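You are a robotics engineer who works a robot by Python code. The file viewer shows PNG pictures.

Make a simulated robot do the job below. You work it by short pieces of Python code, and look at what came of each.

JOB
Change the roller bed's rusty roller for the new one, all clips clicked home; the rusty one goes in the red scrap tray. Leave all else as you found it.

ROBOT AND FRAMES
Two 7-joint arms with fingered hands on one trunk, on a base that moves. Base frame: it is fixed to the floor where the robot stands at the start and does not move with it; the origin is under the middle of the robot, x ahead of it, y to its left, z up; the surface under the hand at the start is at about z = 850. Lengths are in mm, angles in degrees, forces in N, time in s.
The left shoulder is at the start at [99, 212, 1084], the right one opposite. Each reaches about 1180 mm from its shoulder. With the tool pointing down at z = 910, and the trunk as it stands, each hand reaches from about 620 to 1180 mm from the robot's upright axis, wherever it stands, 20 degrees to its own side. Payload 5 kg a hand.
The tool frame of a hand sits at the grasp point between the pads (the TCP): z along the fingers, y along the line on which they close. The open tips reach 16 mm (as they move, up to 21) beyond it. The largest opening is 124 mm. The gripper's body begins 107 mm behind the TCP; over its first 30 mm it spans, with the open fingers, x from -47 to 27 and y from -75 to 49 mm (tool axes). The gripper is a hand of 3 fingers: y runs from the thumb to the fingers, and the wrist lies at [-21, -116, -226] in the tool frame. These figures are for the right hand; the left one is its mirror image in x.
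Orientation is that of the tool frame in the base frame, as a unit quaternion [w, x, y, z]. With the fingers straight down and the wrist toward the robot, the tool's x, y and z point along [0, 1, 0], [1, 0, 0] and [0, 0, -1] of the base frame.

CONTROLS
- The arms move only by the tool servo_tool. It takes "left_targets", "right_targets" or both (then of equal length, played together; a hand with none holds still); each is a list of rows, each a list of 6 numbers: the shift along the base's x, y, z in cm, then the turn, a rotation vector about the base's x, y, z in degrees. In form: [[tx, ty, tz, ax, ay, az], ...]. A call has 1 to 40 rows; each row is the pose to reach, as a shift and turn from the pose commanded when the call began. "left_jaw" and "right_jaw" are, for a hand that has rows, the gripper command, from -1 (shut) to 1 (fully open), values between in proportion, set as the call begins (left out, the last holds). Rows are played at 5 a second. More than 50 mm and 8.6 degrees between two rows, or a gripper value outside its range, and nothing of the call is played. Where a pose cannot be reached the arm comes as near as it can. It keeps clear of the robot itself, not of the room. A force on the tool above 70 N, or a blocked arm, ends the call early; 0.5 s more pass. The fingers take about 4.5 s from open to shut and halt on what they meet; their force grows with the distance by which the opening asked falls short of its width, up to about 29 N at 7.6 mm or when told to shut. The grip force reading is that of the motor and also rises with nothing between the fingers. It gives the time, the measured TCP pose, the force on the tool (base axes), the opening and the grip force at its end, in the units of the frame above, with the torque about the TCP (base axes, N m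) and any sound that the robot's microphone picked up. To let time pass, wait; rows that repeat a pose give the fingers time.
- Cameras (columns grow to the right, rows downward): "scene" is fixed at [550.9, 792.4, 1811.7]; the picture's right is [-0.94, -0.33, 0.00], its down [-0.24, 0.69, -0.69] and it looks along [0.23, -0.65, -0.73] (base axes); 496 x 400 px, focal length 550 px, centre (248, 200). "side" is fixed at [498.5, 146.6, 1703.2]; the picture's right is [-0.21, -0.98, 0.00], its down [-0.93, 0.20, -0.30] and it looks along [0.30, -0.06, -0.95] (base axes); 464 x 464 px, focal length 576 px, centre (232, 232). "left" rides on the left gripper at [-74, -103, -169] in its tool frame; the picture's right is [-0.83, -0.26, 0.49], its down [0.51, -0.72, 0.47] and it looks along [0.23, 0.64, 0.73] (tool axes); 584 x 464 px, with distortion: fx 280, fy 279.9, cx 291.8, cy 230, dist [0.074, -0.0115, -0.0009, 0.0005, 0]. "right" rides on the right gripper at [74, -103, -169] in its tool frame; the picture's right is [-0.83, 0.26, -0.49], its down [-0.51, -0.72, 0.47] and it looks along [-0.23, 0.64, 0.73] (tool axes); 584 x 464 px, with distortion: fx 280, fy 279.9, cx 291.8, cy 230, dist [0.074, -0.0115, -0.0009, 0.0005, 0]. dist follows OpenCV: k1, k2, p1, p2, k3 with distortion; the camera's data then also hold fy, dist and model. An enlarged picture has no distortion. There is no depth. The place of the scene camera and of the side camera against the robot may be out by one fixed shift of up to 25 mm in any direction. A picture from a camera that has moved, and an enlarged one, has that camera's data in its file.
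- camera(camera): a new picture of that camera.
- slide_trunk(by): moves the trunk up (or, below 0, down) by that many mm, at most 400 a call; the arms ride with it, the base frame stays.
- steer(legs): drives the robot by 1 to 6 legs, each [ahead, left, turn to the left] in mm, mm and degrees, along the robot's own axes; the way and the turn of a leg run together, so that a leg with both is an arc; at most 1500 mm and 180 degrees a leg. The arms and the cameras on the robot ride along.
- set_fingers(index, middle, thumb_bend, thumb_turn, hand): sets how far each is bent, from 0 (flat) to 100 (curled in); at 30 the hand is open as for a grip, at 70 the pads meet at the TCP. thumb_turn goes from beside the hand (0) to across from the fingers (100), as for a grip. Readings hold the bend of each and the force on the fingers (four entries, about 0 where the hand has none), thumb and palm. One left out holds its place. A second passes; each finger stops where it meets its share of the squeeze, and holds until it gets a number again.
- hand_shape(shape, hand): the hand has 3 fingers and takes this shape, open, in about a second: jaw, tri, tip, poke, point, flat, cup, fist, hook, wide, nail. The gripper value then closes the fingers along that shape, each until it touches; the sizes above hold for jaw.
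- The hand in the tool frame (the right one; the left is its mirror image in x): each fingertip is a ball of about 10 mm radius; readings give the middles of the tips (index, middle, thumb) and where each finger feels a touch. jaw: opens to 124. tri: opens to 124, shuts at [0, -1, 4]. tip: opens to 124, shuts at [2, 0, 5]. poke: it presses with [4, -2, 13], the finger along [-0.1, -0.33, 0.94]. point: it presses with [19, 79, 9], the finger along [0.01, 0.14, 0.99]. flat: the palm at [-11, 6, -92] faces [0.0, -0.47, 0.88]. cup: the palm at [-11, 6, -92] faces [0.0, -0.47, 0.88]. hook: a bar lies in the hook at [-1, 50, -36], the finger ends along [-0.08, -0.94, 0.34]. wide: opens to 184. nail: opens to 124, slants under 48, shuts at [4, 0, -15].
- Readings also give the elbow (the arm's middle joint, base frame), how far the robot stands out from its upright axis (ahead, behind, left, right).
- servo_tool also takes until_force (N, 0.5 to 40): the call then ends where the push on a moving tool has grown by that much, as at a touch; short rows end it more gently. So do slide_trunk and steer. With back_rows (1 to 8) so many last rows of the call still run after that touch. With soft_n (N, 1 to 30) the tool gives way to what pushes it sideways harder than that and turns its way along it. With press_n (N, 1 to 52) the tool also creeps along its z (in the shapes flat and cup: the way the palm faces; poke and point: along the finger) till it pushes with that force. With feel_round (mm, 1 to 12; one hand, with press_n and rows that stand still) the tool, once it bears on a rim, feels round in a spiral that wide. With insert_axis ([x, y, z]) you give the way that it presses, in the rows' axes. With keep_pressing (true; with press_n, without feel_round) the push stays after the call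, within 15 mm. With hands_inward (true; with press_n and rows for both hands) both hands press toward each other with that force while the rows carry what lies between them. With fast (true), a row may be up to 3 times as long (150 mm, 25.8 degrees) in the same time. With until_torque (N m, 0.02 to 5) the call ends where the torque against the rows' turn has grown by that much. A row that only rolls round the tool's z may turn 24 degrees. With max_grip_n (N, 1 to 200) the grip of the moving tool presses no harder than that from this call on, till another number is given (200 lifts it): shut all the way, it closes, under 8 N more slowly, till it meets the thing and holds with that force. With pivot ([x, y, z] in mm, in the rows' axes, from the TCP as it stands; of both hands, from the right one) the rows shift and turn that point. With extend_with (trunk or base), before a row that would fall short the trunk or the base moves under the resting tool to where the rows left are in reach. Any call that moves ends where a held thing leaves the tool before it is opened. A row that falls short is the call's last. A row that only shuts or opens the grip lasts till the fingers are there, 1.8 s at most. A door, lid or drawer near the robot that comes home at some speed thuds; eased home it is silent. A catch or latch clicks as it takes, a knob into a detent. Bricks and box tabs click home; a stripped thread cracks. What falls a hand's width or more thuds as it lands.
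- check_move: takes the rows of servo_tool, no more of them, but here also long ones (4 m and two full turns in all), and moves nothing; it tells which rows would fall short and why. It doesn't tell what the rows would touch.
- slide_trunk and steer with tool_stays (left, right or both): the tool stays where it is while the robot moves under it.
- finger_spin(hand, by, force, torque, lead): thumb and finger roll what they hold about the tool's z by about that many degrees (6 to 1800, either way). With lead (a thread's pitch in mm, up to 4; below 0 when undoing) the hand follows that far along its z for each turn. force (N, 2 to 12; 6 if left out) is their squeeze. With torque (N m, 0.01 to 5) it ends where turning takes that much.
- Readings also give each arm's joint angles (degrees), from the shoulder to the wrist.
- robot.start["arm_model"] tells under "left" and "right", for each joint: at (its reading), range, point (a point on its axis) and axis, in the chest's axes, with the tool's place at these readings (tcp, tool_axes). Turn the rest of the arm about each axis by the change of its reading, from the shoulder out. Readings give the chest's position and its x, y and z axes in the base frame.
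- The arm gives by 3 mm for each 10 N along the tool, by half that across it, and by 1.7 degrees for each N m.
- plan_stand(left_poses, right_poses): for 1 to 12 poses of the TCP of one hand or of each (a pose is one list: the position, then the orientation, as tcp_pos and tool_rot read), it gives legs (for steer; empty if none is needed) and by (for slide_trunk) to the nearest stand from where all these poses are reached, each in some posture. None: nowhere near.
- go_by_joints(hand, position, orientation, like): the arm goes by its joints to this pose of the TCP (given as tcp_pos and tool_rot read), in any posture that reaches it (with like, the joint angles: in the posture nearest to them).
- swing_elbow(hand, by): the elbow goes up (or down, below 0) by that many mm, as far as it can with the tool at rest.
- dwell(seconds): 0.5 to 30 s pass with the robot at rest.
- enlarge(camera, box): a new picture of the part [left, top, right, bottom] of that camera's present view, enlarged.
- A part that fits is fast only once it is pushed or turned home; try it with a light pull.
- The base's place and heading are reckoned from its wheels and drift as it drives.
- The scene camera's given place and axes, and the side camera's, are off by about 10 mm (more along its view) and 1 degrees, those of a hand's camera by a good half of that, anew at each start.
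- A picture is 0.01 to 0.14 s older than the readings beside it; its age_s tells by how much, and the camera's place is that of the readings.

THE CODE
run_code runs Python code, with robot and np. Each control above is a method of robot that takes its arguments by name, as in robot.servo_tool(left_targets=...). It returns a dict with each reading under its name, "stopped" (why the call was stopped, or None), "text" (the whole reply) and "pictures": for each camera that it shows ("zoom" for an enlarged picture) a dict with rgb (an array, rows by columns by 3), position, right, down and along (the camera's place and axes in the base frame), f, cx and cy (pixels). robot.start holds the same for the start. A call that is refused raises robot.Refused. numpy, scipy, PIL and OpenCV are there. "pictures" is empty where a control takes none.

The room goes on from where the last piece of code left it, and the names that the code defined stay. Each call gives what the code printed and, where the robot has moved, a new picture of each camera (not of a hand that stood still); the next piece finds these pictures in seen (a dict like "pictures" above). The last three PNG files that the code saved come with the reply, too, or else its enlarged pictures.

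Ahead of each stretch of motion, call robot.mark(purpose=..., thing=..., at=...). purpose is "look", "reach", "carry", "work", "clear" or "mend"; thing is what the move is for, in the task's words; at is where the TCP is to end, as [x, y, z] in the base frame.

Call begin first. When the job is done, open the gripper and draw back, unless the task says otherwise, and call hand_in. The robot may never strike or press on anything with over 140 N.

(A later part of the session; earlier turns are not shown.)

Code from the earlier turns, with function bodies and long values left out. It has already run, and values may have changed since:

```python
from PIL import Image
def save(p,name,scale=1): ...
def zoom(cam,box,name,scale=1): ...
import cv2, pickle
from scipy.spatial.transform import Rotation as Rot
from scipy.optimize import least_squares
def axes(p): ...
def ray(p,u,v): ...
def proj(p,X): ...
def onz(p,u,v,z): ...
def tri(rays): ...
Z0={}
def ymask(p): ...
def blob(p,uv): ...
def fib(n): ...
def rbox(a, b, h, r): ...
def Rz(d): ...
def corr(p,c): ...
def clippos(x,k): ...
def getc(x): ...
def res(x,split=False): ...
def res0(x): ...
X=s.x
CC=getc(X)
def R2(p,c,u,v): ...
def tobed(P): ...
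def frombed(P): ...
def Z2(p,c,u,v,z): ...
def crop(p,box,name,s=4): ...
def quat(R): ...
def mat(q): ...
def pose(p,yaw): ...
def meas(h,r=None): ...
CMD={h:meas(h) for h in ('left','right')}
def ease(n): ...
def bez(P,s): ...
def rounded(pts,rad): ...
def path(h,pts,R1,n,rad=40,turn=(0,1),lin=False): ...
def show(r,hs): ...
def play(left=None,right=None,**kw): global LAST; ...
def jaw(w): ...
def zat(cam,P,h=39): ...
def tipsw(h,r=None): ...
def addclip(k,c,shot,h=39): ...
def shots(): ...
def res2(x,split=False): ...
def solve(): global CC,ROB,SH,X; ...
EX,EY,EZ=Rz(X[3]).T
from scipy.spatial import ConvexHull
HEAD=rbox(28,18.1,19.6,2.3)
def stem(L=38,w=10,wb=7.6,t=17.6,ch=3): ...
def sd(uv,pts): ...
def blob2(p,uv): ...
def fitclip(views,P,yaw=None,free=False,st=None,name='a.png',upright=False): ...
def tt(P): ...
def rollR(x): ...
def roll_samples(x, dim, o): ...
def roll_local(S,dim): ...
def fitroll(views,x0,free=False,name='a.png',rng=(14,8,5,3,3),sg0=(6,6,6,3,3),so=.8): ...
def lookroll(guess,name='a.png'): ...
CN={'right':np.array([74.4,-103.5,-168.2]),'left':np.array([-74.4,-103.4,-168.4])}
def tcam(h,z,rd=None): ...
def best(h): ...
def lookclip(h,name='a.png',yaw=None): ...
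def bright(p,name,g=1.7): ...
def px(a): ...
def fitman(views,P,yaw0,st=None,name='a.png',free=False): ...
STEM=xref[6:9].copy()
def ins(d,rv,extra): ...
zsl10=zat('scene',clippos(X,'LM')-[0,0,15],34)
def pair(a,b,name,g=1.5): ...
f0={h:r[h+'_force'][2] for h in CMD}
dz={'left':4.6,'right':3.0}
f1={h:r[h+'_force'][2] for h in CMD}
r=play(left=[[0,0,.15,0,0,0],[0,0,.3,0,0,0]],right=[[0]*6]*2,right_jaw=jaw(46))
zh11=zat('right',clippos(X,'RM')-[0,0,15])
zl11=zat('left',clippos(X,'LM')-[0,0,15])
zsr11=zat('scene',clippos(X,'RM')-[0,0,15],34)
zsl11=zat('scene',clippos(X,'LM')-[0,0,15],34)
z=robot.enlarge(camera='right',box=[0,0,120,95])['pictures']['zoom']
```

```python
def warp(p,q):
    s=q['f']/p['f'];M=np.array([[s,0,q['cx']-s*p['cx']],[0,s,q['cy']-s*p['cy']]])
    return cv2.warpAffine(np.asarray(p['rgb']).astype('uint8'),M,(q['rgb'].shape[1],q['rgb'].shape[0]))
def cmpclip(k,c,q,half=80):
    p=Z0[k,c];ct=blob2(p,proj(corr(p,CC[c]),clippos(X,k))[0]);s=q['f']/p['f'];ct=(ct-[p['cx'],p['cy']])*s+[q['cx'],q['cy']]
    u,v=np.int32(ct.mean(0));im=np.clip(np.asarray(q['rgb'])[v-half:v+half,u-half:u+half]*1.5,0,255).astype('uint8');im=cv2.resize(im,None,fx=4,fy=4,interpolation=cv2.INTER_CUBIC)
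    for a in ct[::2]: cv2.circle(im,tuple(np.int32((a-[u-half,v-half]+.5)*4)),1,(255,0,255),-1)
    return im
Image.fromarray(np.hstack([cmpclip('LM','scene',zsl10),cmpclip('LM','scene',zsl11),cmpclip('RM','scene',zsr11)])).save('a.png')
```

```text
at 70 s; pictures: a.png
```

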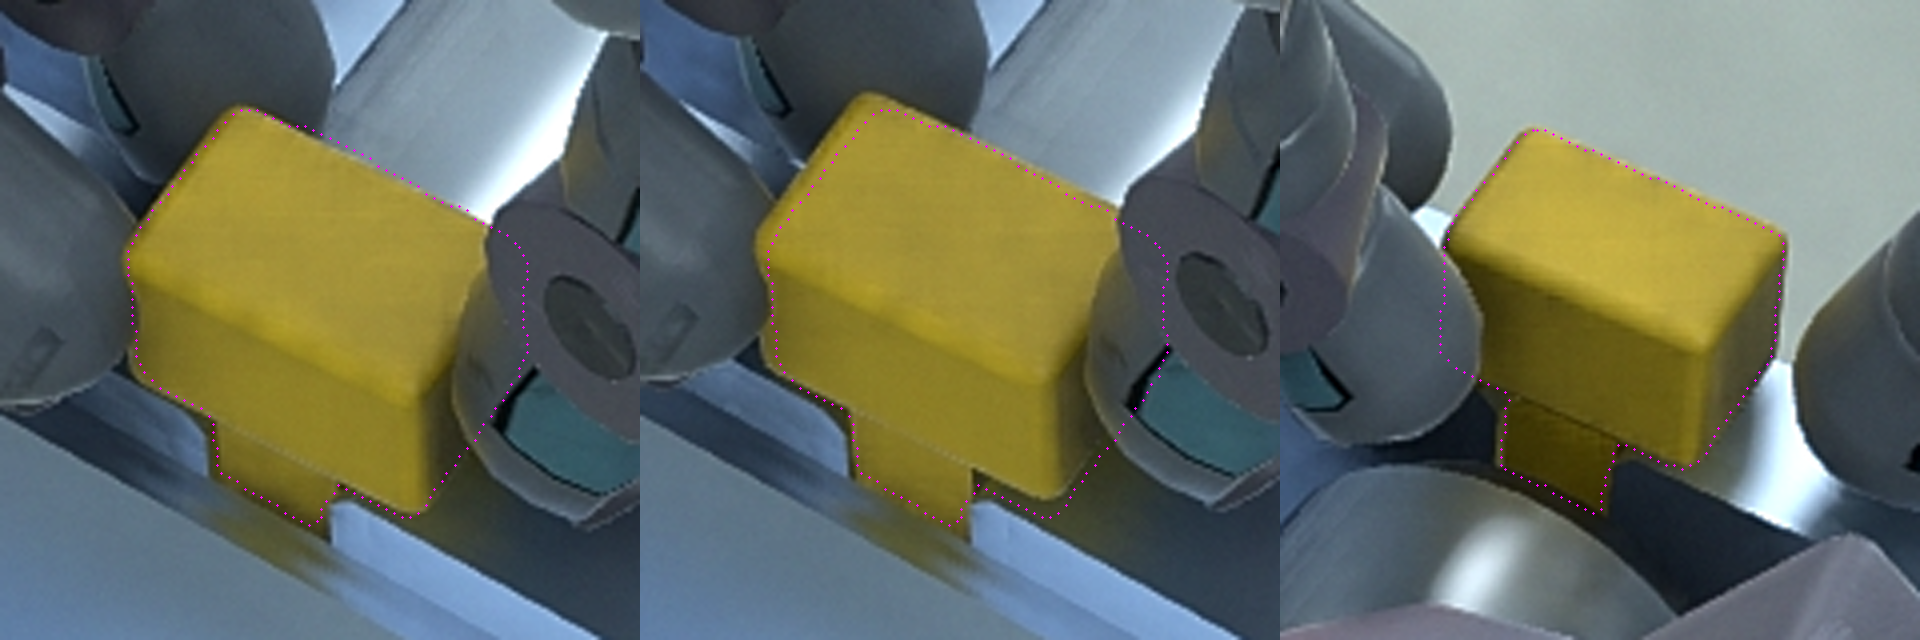

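```python
u=CMD['left'][0]+[0,0,19]-1.0*EX+0.3*EY
robot.mark(purpose='mend',thing="the left clip, lifted clear after the pull freed it",at=[float(v) for v in u])
r=play(left=path('left',[u],None,4))
xl,offL=lookclip('left','a.png')
z=robot.enlarge(camera='right',box=[0,0,120,95])['pictures']['zoom'];bright(z,'c.png',1.3)
```

```text
t 71.2 stopped None []
left [795.1 249.4 960.9] rot [  0.14   0.18 -13.49] cmd [793.33 248.45 961.21] F [0.1, 0.3, -0.2] T [0.03, -0.01, 0.01] w 17.4 ff 16.8 [5.0, 12.3, 0.0, 0.0, 12.4, 0.0] 
   tips [[-8.0, 8.6, 2.8], [15.9, 20.8, 5.8], [-2.1, -18.0, 2.7]] j [100.4, 49.2, -41.7, 107.3, 60.6, -89.6, 29.4]
{'left_touch': [[-1.6, 7.1, 2.4], [13.9, 15.6, 5.0], [1.5, -9.8, 3.4]], 'right_touch': [None, None, [5.2, -38.4, 15.9]], "left joints allow a turn about the tool's z of": [190.0, -160.0]}
top [797.82 257.82 965.38] bed [  3.   147.47  25.42] tilt [-2.73  5.76 16.98] stem [38.11 10.96  8.1 ] off [-0.61  0.38 -0.33  0.64 -0.35  0.36]
 in hand [ 9.86  0.12 -3.76]
at 71 s; pictures: scene, right, left, side, a.png, c.png
```

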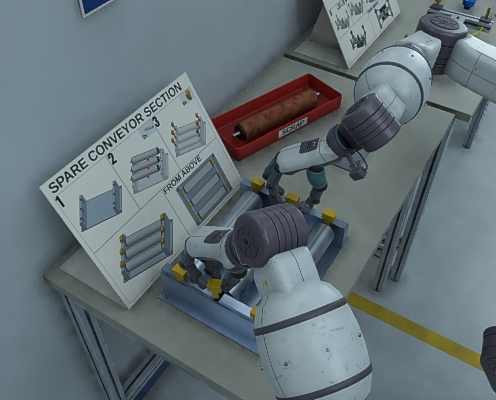

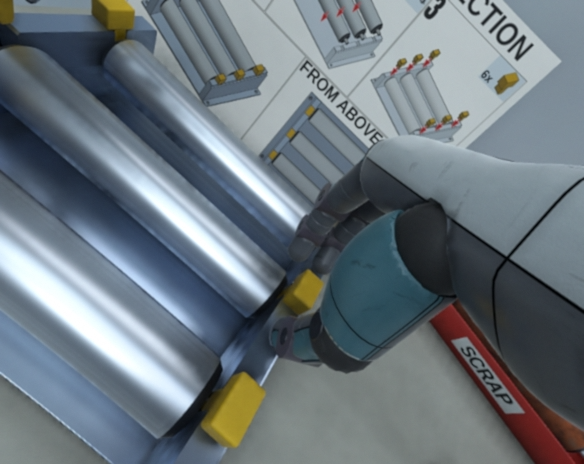

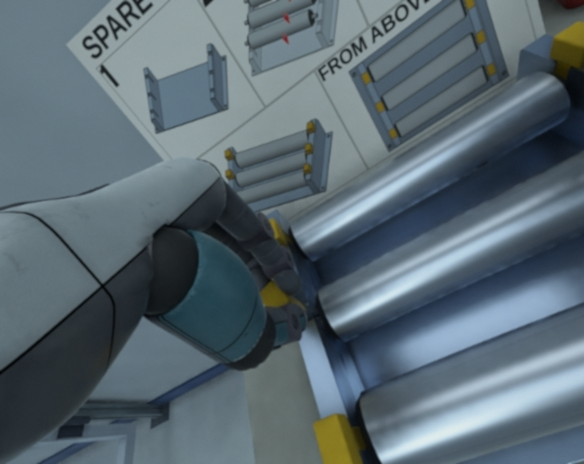

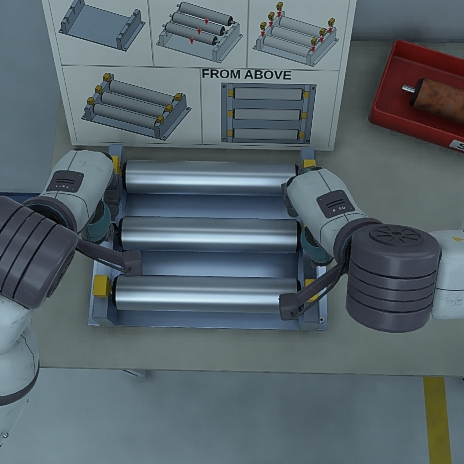

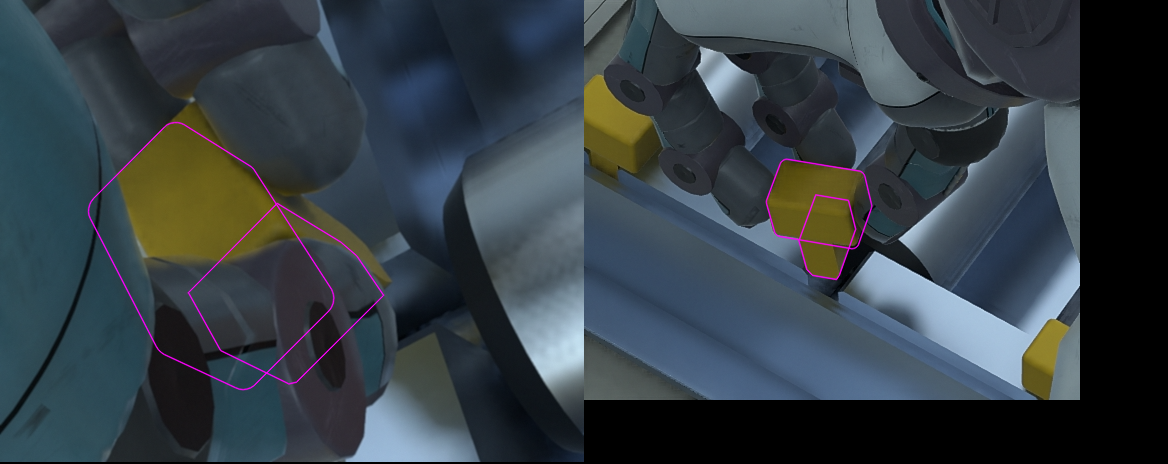

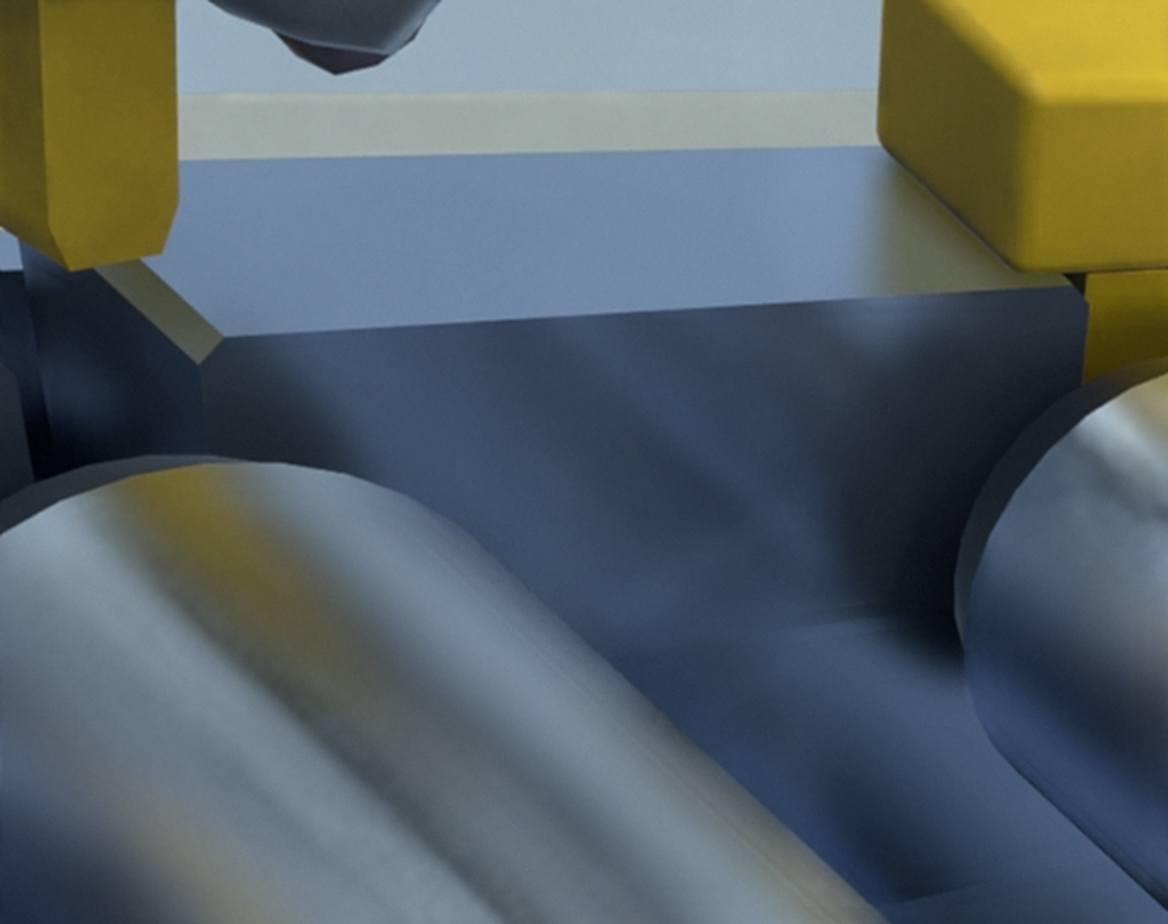

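```python
print(r['right_finger forces'],r['right_force'],r['right_tcp_pos'],r['right_gripper_width'])
t,R=meas('left')
zh12=zat('left',t-[0,0,15]);zs12=zat('scene',t-[0,0,15],34);zr12=z
bright(zh12,'a.png');bright(zs12,'b.png')
```

```text
[0.0, 0.0, 0.0, 0.0, 3.2, 0.0] [0.0, 0.4, 2.9] [723.8, -15.0, 939.2] 46.3
at 71 s; pictures: a.png, b.png
```

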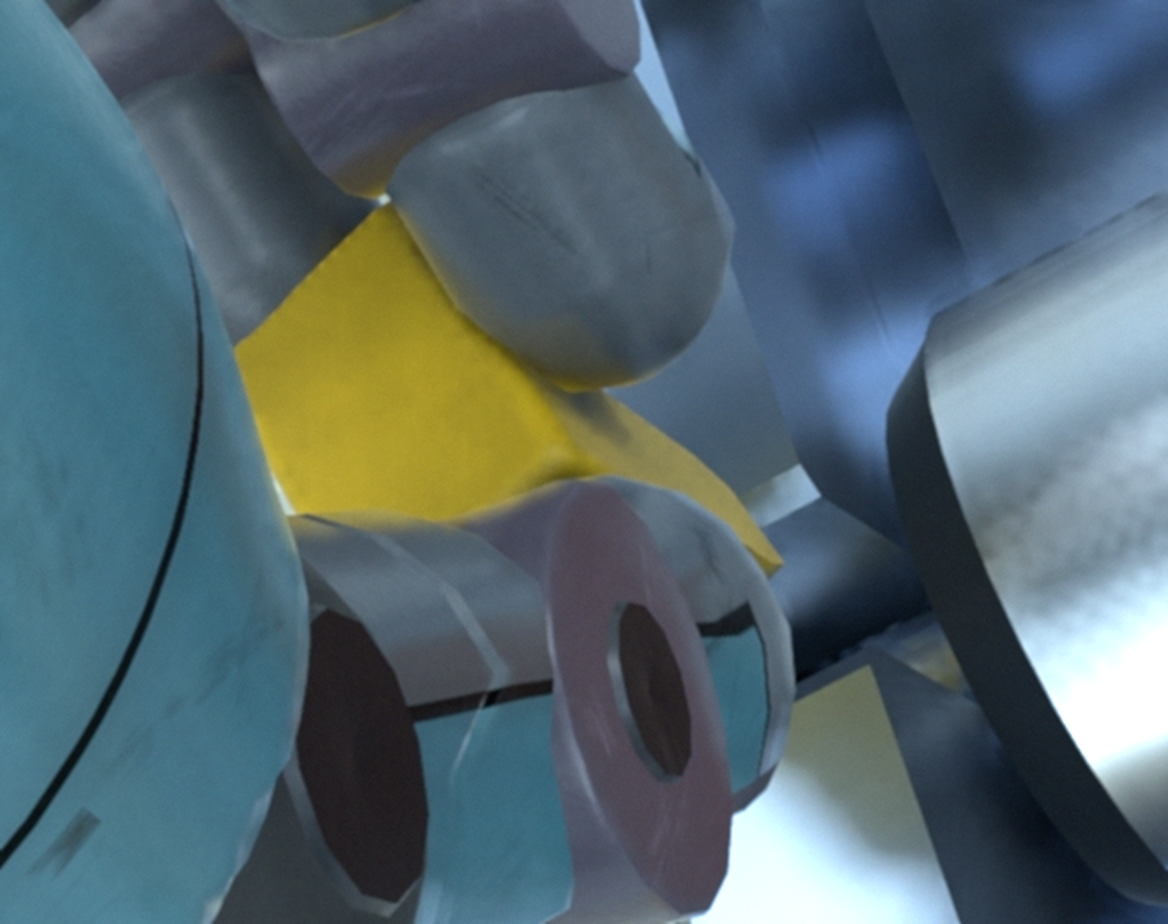

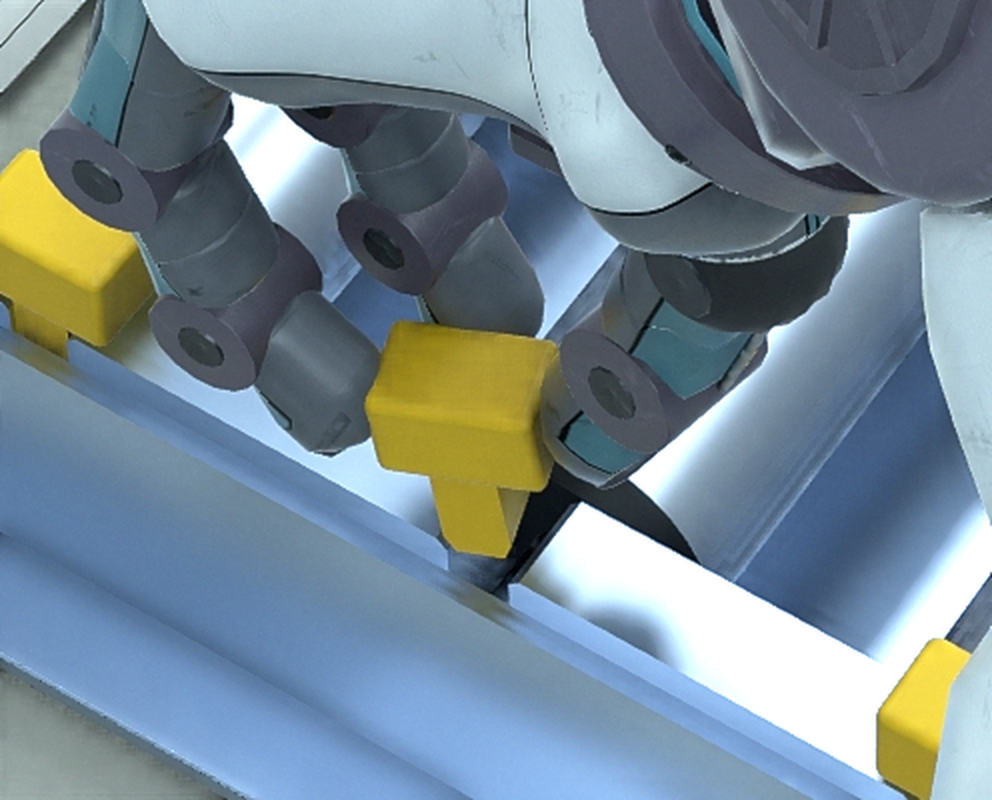

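```python
def fitman(views,P,yaw0,name='a.png'):
    V=[corr(v['p'],CC[v['c']]) for v in views];L,w,wb=STEM
    def RC(x): return Rz(X[3]+x[5])@Rot.from_rotvec([x[3],x[4],0],degrees=True).as_matrix()
    def W(x,i,B): return proj(V[i],np.array(B,float)@RC(x).T+x[:3]+x[6+3*i:9+3*i])
    def f(x):
        e=[]
        for i,v in enumerate(views):
            y=8.8*v.get('sy',1);key={'fn':[-wb/2,y,-L],'ff':[wb/2,y,-L]}
            if 'head' in v: e+=list(sd(W(x,i,HEAD),px(v['head'])))
            if 'stem' in v: e+=list(sd(W(x,i,stem(L,w,wb)),px(v['stem'])))
            for k in key:
                if k in v: e+=list(W(x,i,[key[k]])[0]-px(v[k]))
            if 'snear' in v:
                a,b=W(x,i,[[-w/2,y,-20],[-w/2,y,-30]]);n=np.array([a[1]-b[1],b[0]-a[0]]);e+=list((px(v['snear'])-a)@n/np.linalg.norm(n))
        return np.r_[np.array(e)/.8,x[6:]/np.repeat([.5 if v['c']=='scene' else 1. for v in views],3)]
    s=least_squares(f,np.r_[P,0,0,yaw0,np.zeros(3*len(V))],loss='soft_l1');x=s.x;ims=[]
    for i,q in enumerate(V):
        im=np.clip(np.asarray(q['rgb'])*1.6,0,255).astype('uint8').copy()
        for B in (HEAD,stem(*STEM)):
            uv=W(x,i,B);cv2.polylines(im,[np.int32(uv[ConvexHull(uv).vertices]*16)],True,(255,0,255),1,cv2.LINE_AA,4)
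        T=np.zeros((464,584,3),'uint8');T[:im.shape[0],:im.shape[1]]=im;ims.append(T)
    if name: Image.fromarray(np.hstack(ims)).save(name)
    print('top',tobed(x[:3]),'foot',tobed(x[:3]+RC(x)@[0,0,-L]),'rot',x[3:6],'off',x[6:],'rms',np.sqrt(np.mean(s.fun**2)));return x,RC(x)
x12,Rc=fitman([dict(p=zh12,c='left',sy=-1,head=[(238,345),(375,210),(275,478),(294,512),(585,402),(627,448)],stem=[(612,397),(690,453),(771,576)],fn=(784,564),ff=(733,488)),
 dict(p=zs12,c='scene',head=[(405,321),(540,339),(390,335),(367,400),(380,460),(392,471),(535,492),(550,475)],stem=[(431,482),(443,535),(517,535),(526,505)],snear=[(498,492),(507,538)],fn=(505,558),ff=(455,550)),
 dict(p=zr12,c='right',sy=-1,stem=[(176,10),(178,200),(10,230)],snear=[(42,10),(48,220)],fn=(70,271),ff=(163,253))],clippos(X,'LM')+[0,3,23],17)
dR=Rz(X[3])@Rc.T
tb=best('left');CMD['left']=(tb,meas('left')[1])
tL=clippos(X,'LM')+[0,0,23]-0.4*EY-dR@(x12[:3]-tb)
print(tb,tL,Rot.from_matrix(dR).as_rotvec(degrees=True),meas('left')[1].T@(x12[:3]-tb))
rl=path('left',[tL],dR@CMD['left'][1],5)
print(robot.check_move(left_targets=rl+[list(np.array(rl[-1])-[0,0,3,0,0,0])])['text'])
print('cam L',tobed(tL+dR@CMD['left'][1]@CN['left']),'cam R',tobed(meas('right')[0]+meas('right')[1]@CN['right']))
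```

```text
top [  5.74 144.69  21.92] foot [  1.37 144.1  -15.94] rot [ 1.13  6.54 17.52] off [ 1.02  0.96 -1.2  -0.08 -0.49  0.11 -0.45  0.99  0.38] rms 1.7514880752744046
[794.94 249.03 961.08] [787.39 249.26 961.67] [ -1.68  -6.45 -17.5 ] [ 6.44  3.47 -0.79]
every row is in reach
left fingertips at the last pose, as now bent (base frame): [[791.0, 238.0, 929.0], [813.0, 252.0, 929.0], [771.0, 257.0, 927.0]]
cam L [-144.14   99.29  176.19] cam R [-133.59  -91.49  160.68]
at 71 s; pictures: scene, side, a.png
```

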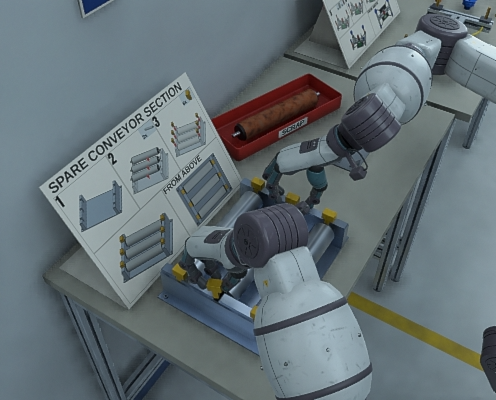

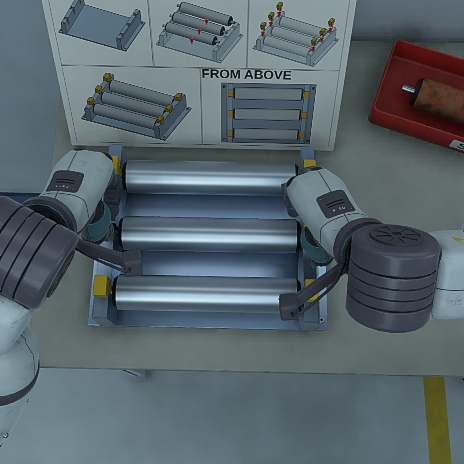

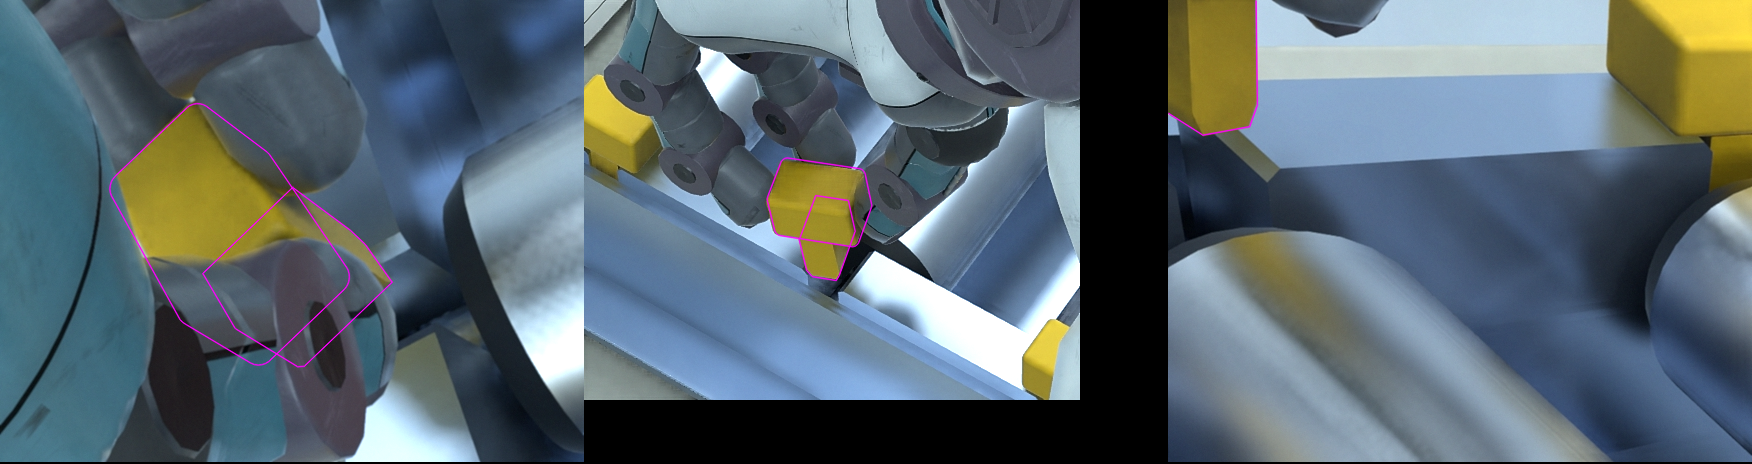

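```python
robot.mark(purpose='mend',thing="the left clip, squared over its slot",at=[float(v) for v in tL])
r=play(left=rl)
zh13=zat('left',clippos(X,'LM')+[0,0,8]);zs13=zat('scene',clippos(X,'LM')+[0,0,8],34)
zr13=robot.enlarge(camera='right',box=[0,0,120,95])['pictures']['zoom']
bright(zh13,'a.png');bright(zs13,'b.png');bright(zr13,'c.png',1.3)
```

```text
t 72.7 stopped None []
left [785.9 249.2 963.1] rot [  0.91  -6.31 -31.02] cmd [787.39 249.26 961.67] F [-0.4, -0.5, 0.0] T [-0.02, -0.01, 0.03] w 17.4 ff 16.7 [4.6, 15.0, 0.0, 0.0, 14.6, 0.0] 
   tips [[-8.7, 8.9, 3.3], [15.1, 22.3, 4.6], [-0.4, -17.7, 1.8]] j [95.7, 52.7, -37.3, 108.4, 69.6, -78.7, 11.3]
{'left_touch': [[-1.2, 7.0, 2.5], [13.4, 14.8, 5.2], [1.2, -10.5, 3.3]], 'right_touch': [None, None, [5.5, -39.1, 15.2]], "left joints allow a turn about the tool's z of": [180.0, -170.0]}
at 73 s; pictures: scene, left, side, a.png, b.png, c.png
```

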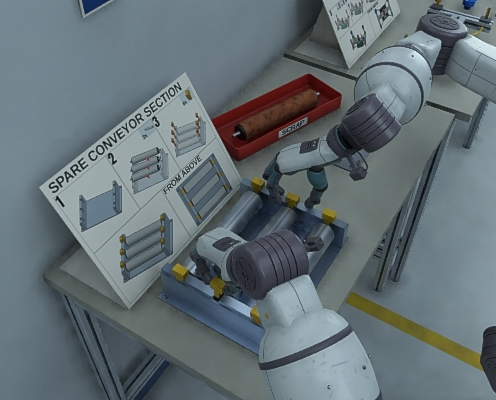

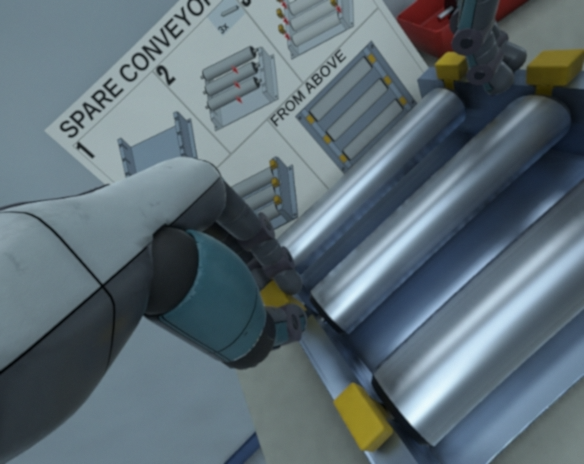

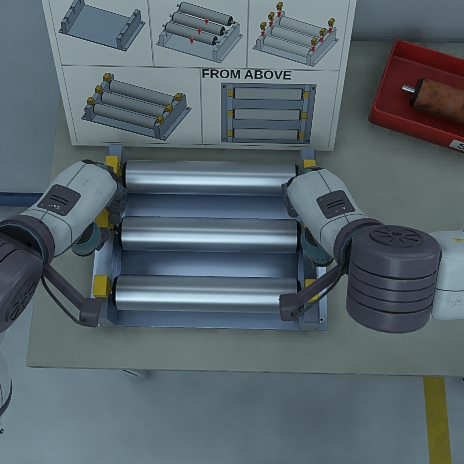

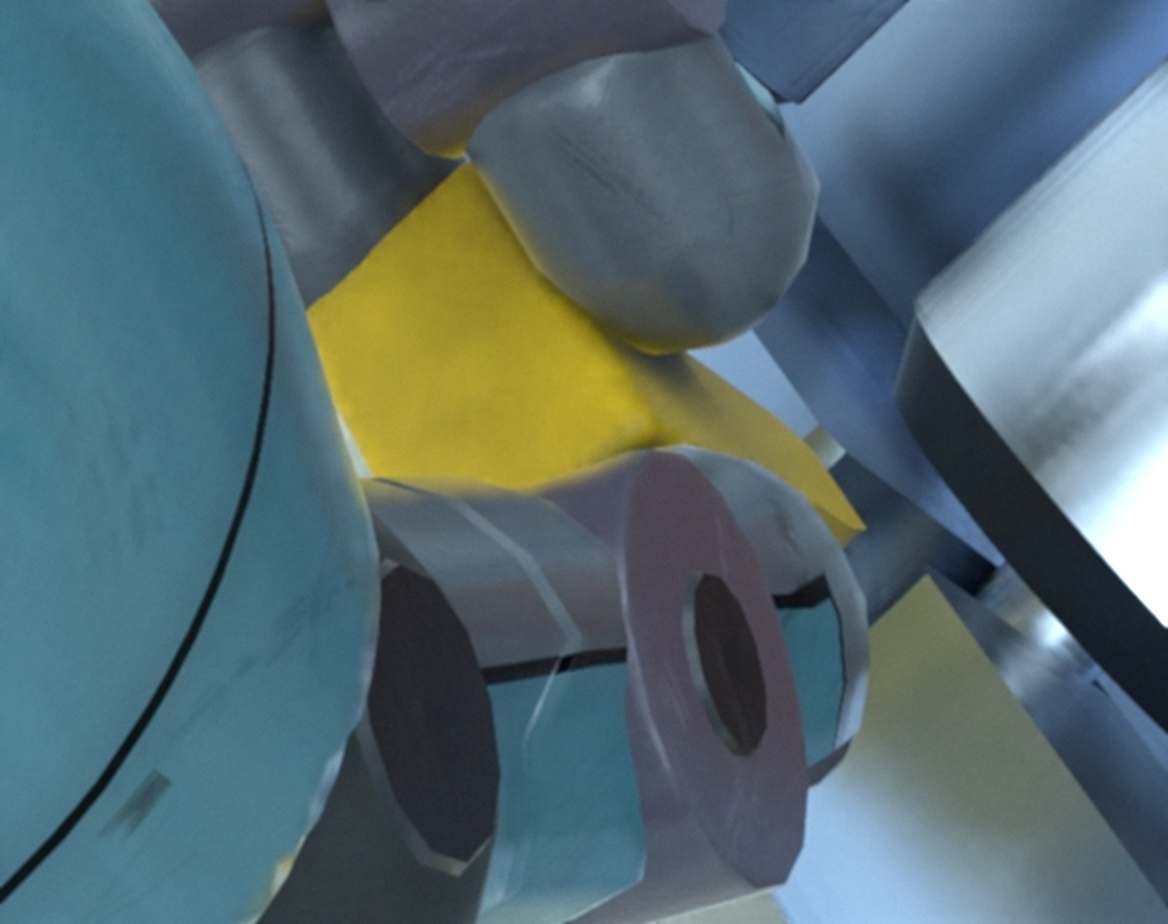

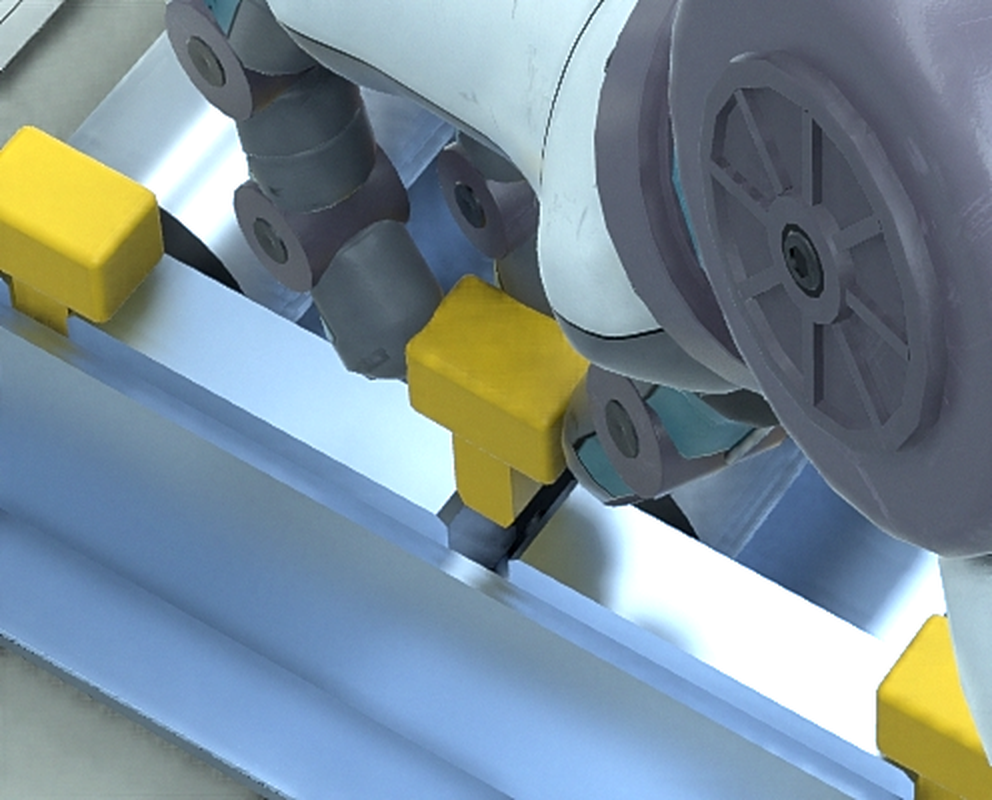

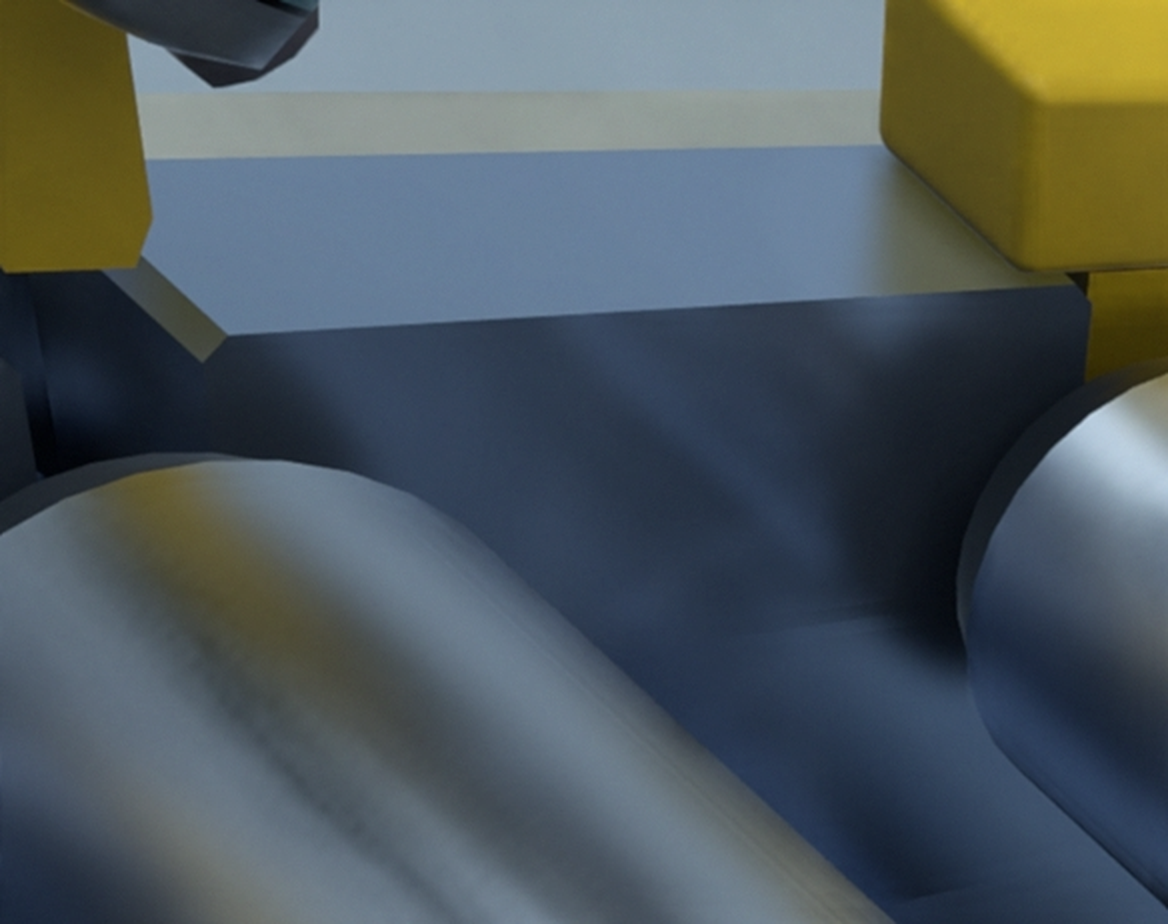

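```python
x13,Rc=fitman([dict(p=zh13,c='left',sy=-1,head=[(311,307),(455,173),(340,412),(372,474),(665,368),(707,422)],stem=[(692,359),(770,412),(848,545)],fn=(867,528),ff=(812,450)),
 dict(p=zs13,c='scene',head=[(478,277),(550,318),(460,280),(406,350),(411,400),(422,413),(535,480),(563,472)],stem=[(453,436),(456,488),(520,513),(540,488)],snear=[(511,474),(513,510)],fn=(506,528),ff=(463,504)),
 dict(p=zr13,c='right',sy=-1,stem=[(128,40),(151,205)],fn=(5,273),ff=(136,266))],clippos(X,'LM')+[0,0,23],0,name='c.png')
foot=tobed(x13[:3]+Rc@[0,0,-38.1]);top=tobed(x13[:3])
d=-foot[0]*EX+(141.8-foot[1])*EY;print(d)
if np.linalg.norm(d)<3 and abs(x13[3:6]).max()<4:
    zs=np.array([1.5,4,7,10,13,16,18.5,20.5,22,23.5,25,26.5,28,29.5])
    robot.mark(purpose='work',thing="the left clip, pressed home",at=[float(v) for v in CMD['left'][0]+d-[0,0,top[2]]])
    r=play(left=ins(d,0*EY,top[2]-20.6),until_force=20)
    zl14=zat('left',clippos(X,'LM')-[0,0,15]);zsl14=zat('scene',clippos(X,'LM')-[0,0,15],34);zr14=robot.enlarge(camera='right',box=[0,0,120,95])['pictures']['zoom']
    Image.fromarray(cmpclip('LM','scene',zsl14)).save('a.png');pair(zl14,zr14,'b.png')
```

```text
top [ -0.63 141.48  23.48] foot [ -0.74 141.19 -14.63] rot [-0.44  0.15 -1.24] off [ 3.47  0.25 -1.35 -0.12 -0.28  0.04 -0.59  1.11  0.81] rms 2.208405912480348
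[0.86 0.42 0.  ]
t 76.0 stopped None []
left [786.7 249.1 937.9] rot [  0.97  -6.21 -31.02] cmd [788.25 249.68 929.29] F [1.5, 1.1, 16.4] T [0.1, 0.24, -0.04] w 17.3 ff 24.1 [2.9, 21.2, 0.1, 0.0, 34.1, 0.0] 
   tips [[-8.8, 8.0, 3.0], [17.6, 23.1, 5.4], [0.4, -15.4, 2.3]] j [93.2, 53.1, -37.4, 108.9, 68.6, -76.7, 10.9]
{'left_touch': [[-1.1, 6.1, 2.2], [14.7, 16.7, 3.7], [-1.0, -14.0, 7.7]], 'right_touch': [None, None, [4.8, -38.1, 16.2]], "left joints allow a turn about the tool's z of": [180.0, -150.0]}
at 76 s; pictures: scene, left, side, c.png, a.png, b.png
```

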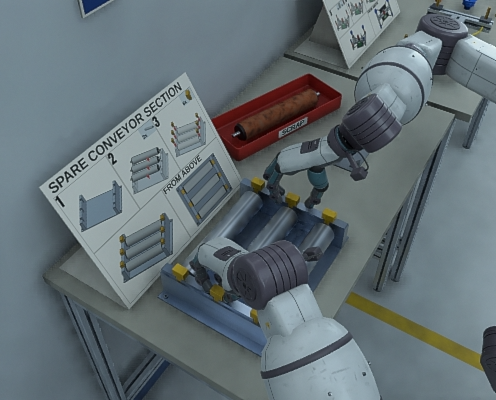

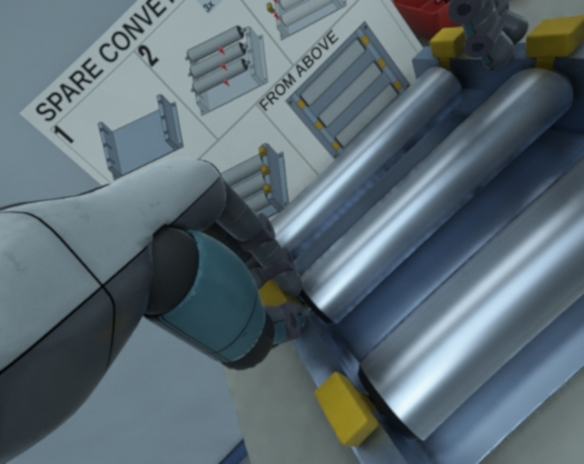

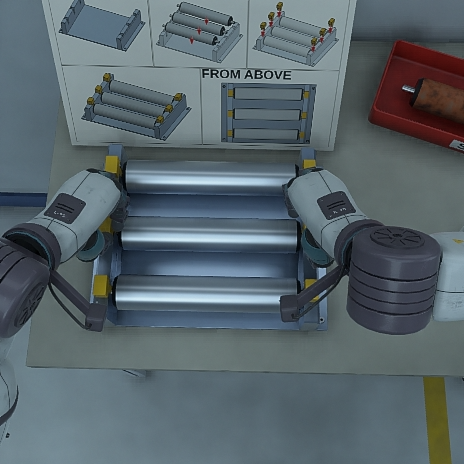

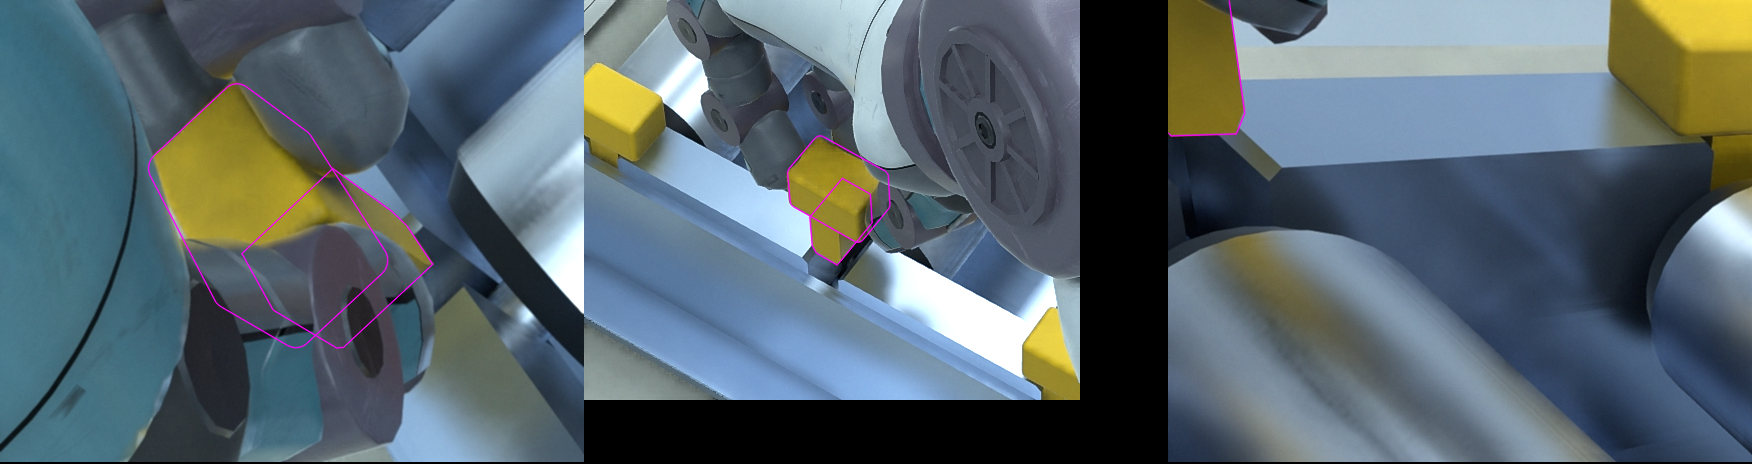

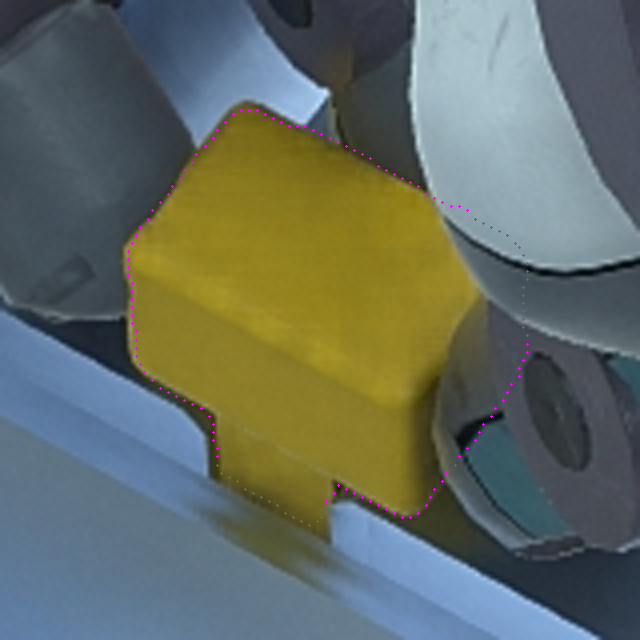

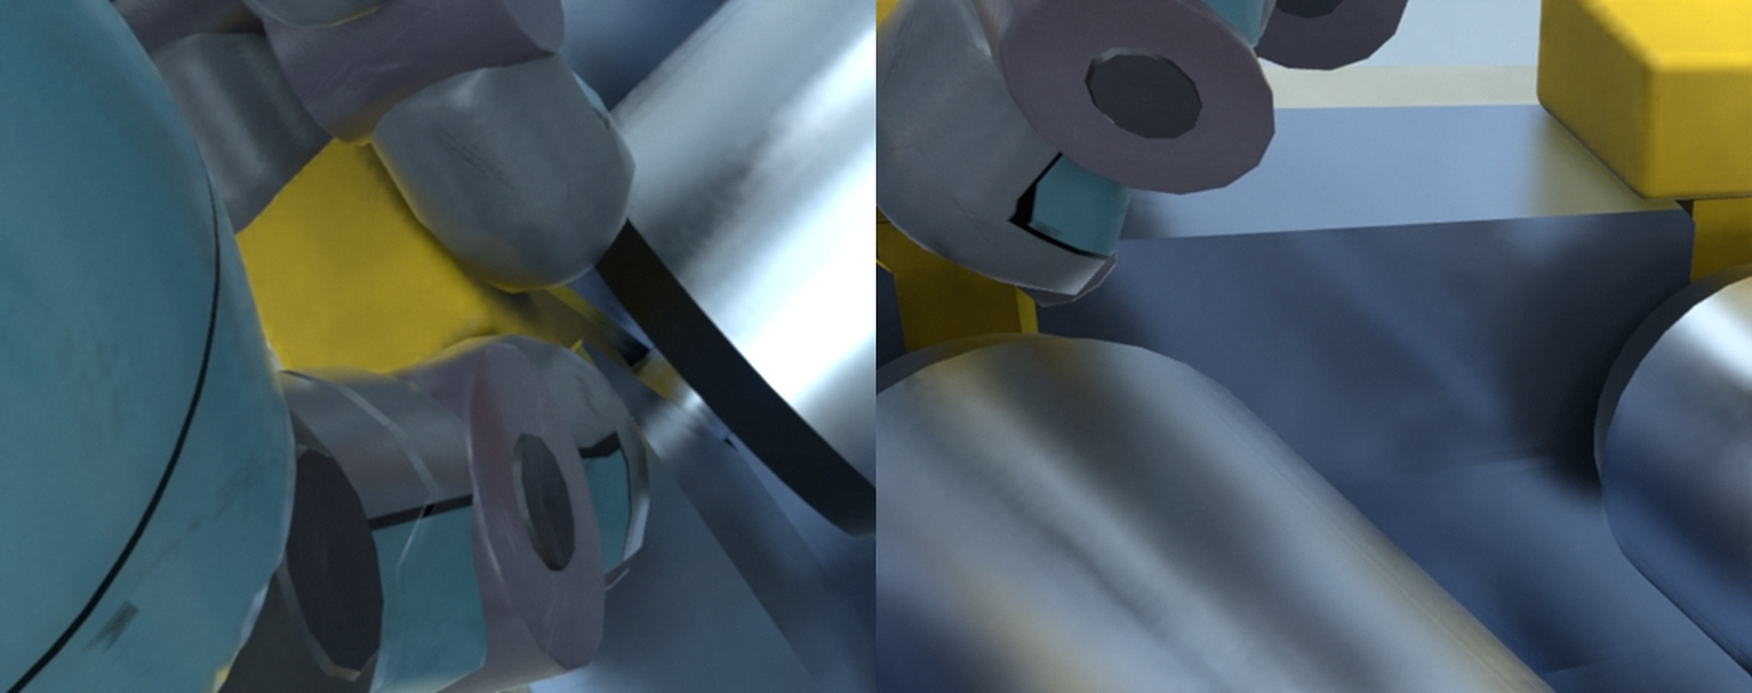

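```python
robot.mark(purpose='work',thing="the left clip, pressed home",at=[float(v) for v in meas('left')[0]-[0,0,1.5]])
rows=[[float(v) for v in np.r_[0.05*EX*k/4,6.0*EY*k/4]] for k in range(1,5)]
r=play(left=rows,until_force=12)
zl14=zat('left',clippos(X,'LM')-[0,0,15]);zsl14=zat('scene',clippos(X,'LM')-[0,0,15],34);zr14=robot.enlarge(camera='right',box=[0,0,120,95])['pictures']['zoom']
Image.fromarray(cmpclip('LM','scene',zsl14)).save('a.png');pair(zl14,zr14,'b.png')
```

```text
t 77.2 stopped None []
left [785.9 249.4 937.1] rot [ -0.58  -1.25 -31.07] cmd [788.74 249.56 929.29] F [1.9, 0.0, 12.3] T [0.03, -0.1, -0.01] w 18.5 ff 23.7 [7.8, 22.3, 0.0, 0.0, 34.4, 0.0] 
   tips [[-8.6, 8.4, 2.7], [15.8, 23.2, 4.0], [0.4, -15.4, 2.3]] j [96.0, 51.1, -39.0, 105.6, 70.5, -81.8, 10.5]
{'left_touch': [[-0.3, 6.1, 3.3], [13.3, 16.9, 4.0], [0.1, -11.7, 6.3]], 'right_touch': [None, None, [5.2, -39.0, 16.8]], "left joints allow a turn about the tool's z of": [180.0, -160.0], 'heard': 'snap'}
at 77 s; pictures: scene, left, side, a.png, b.png
```

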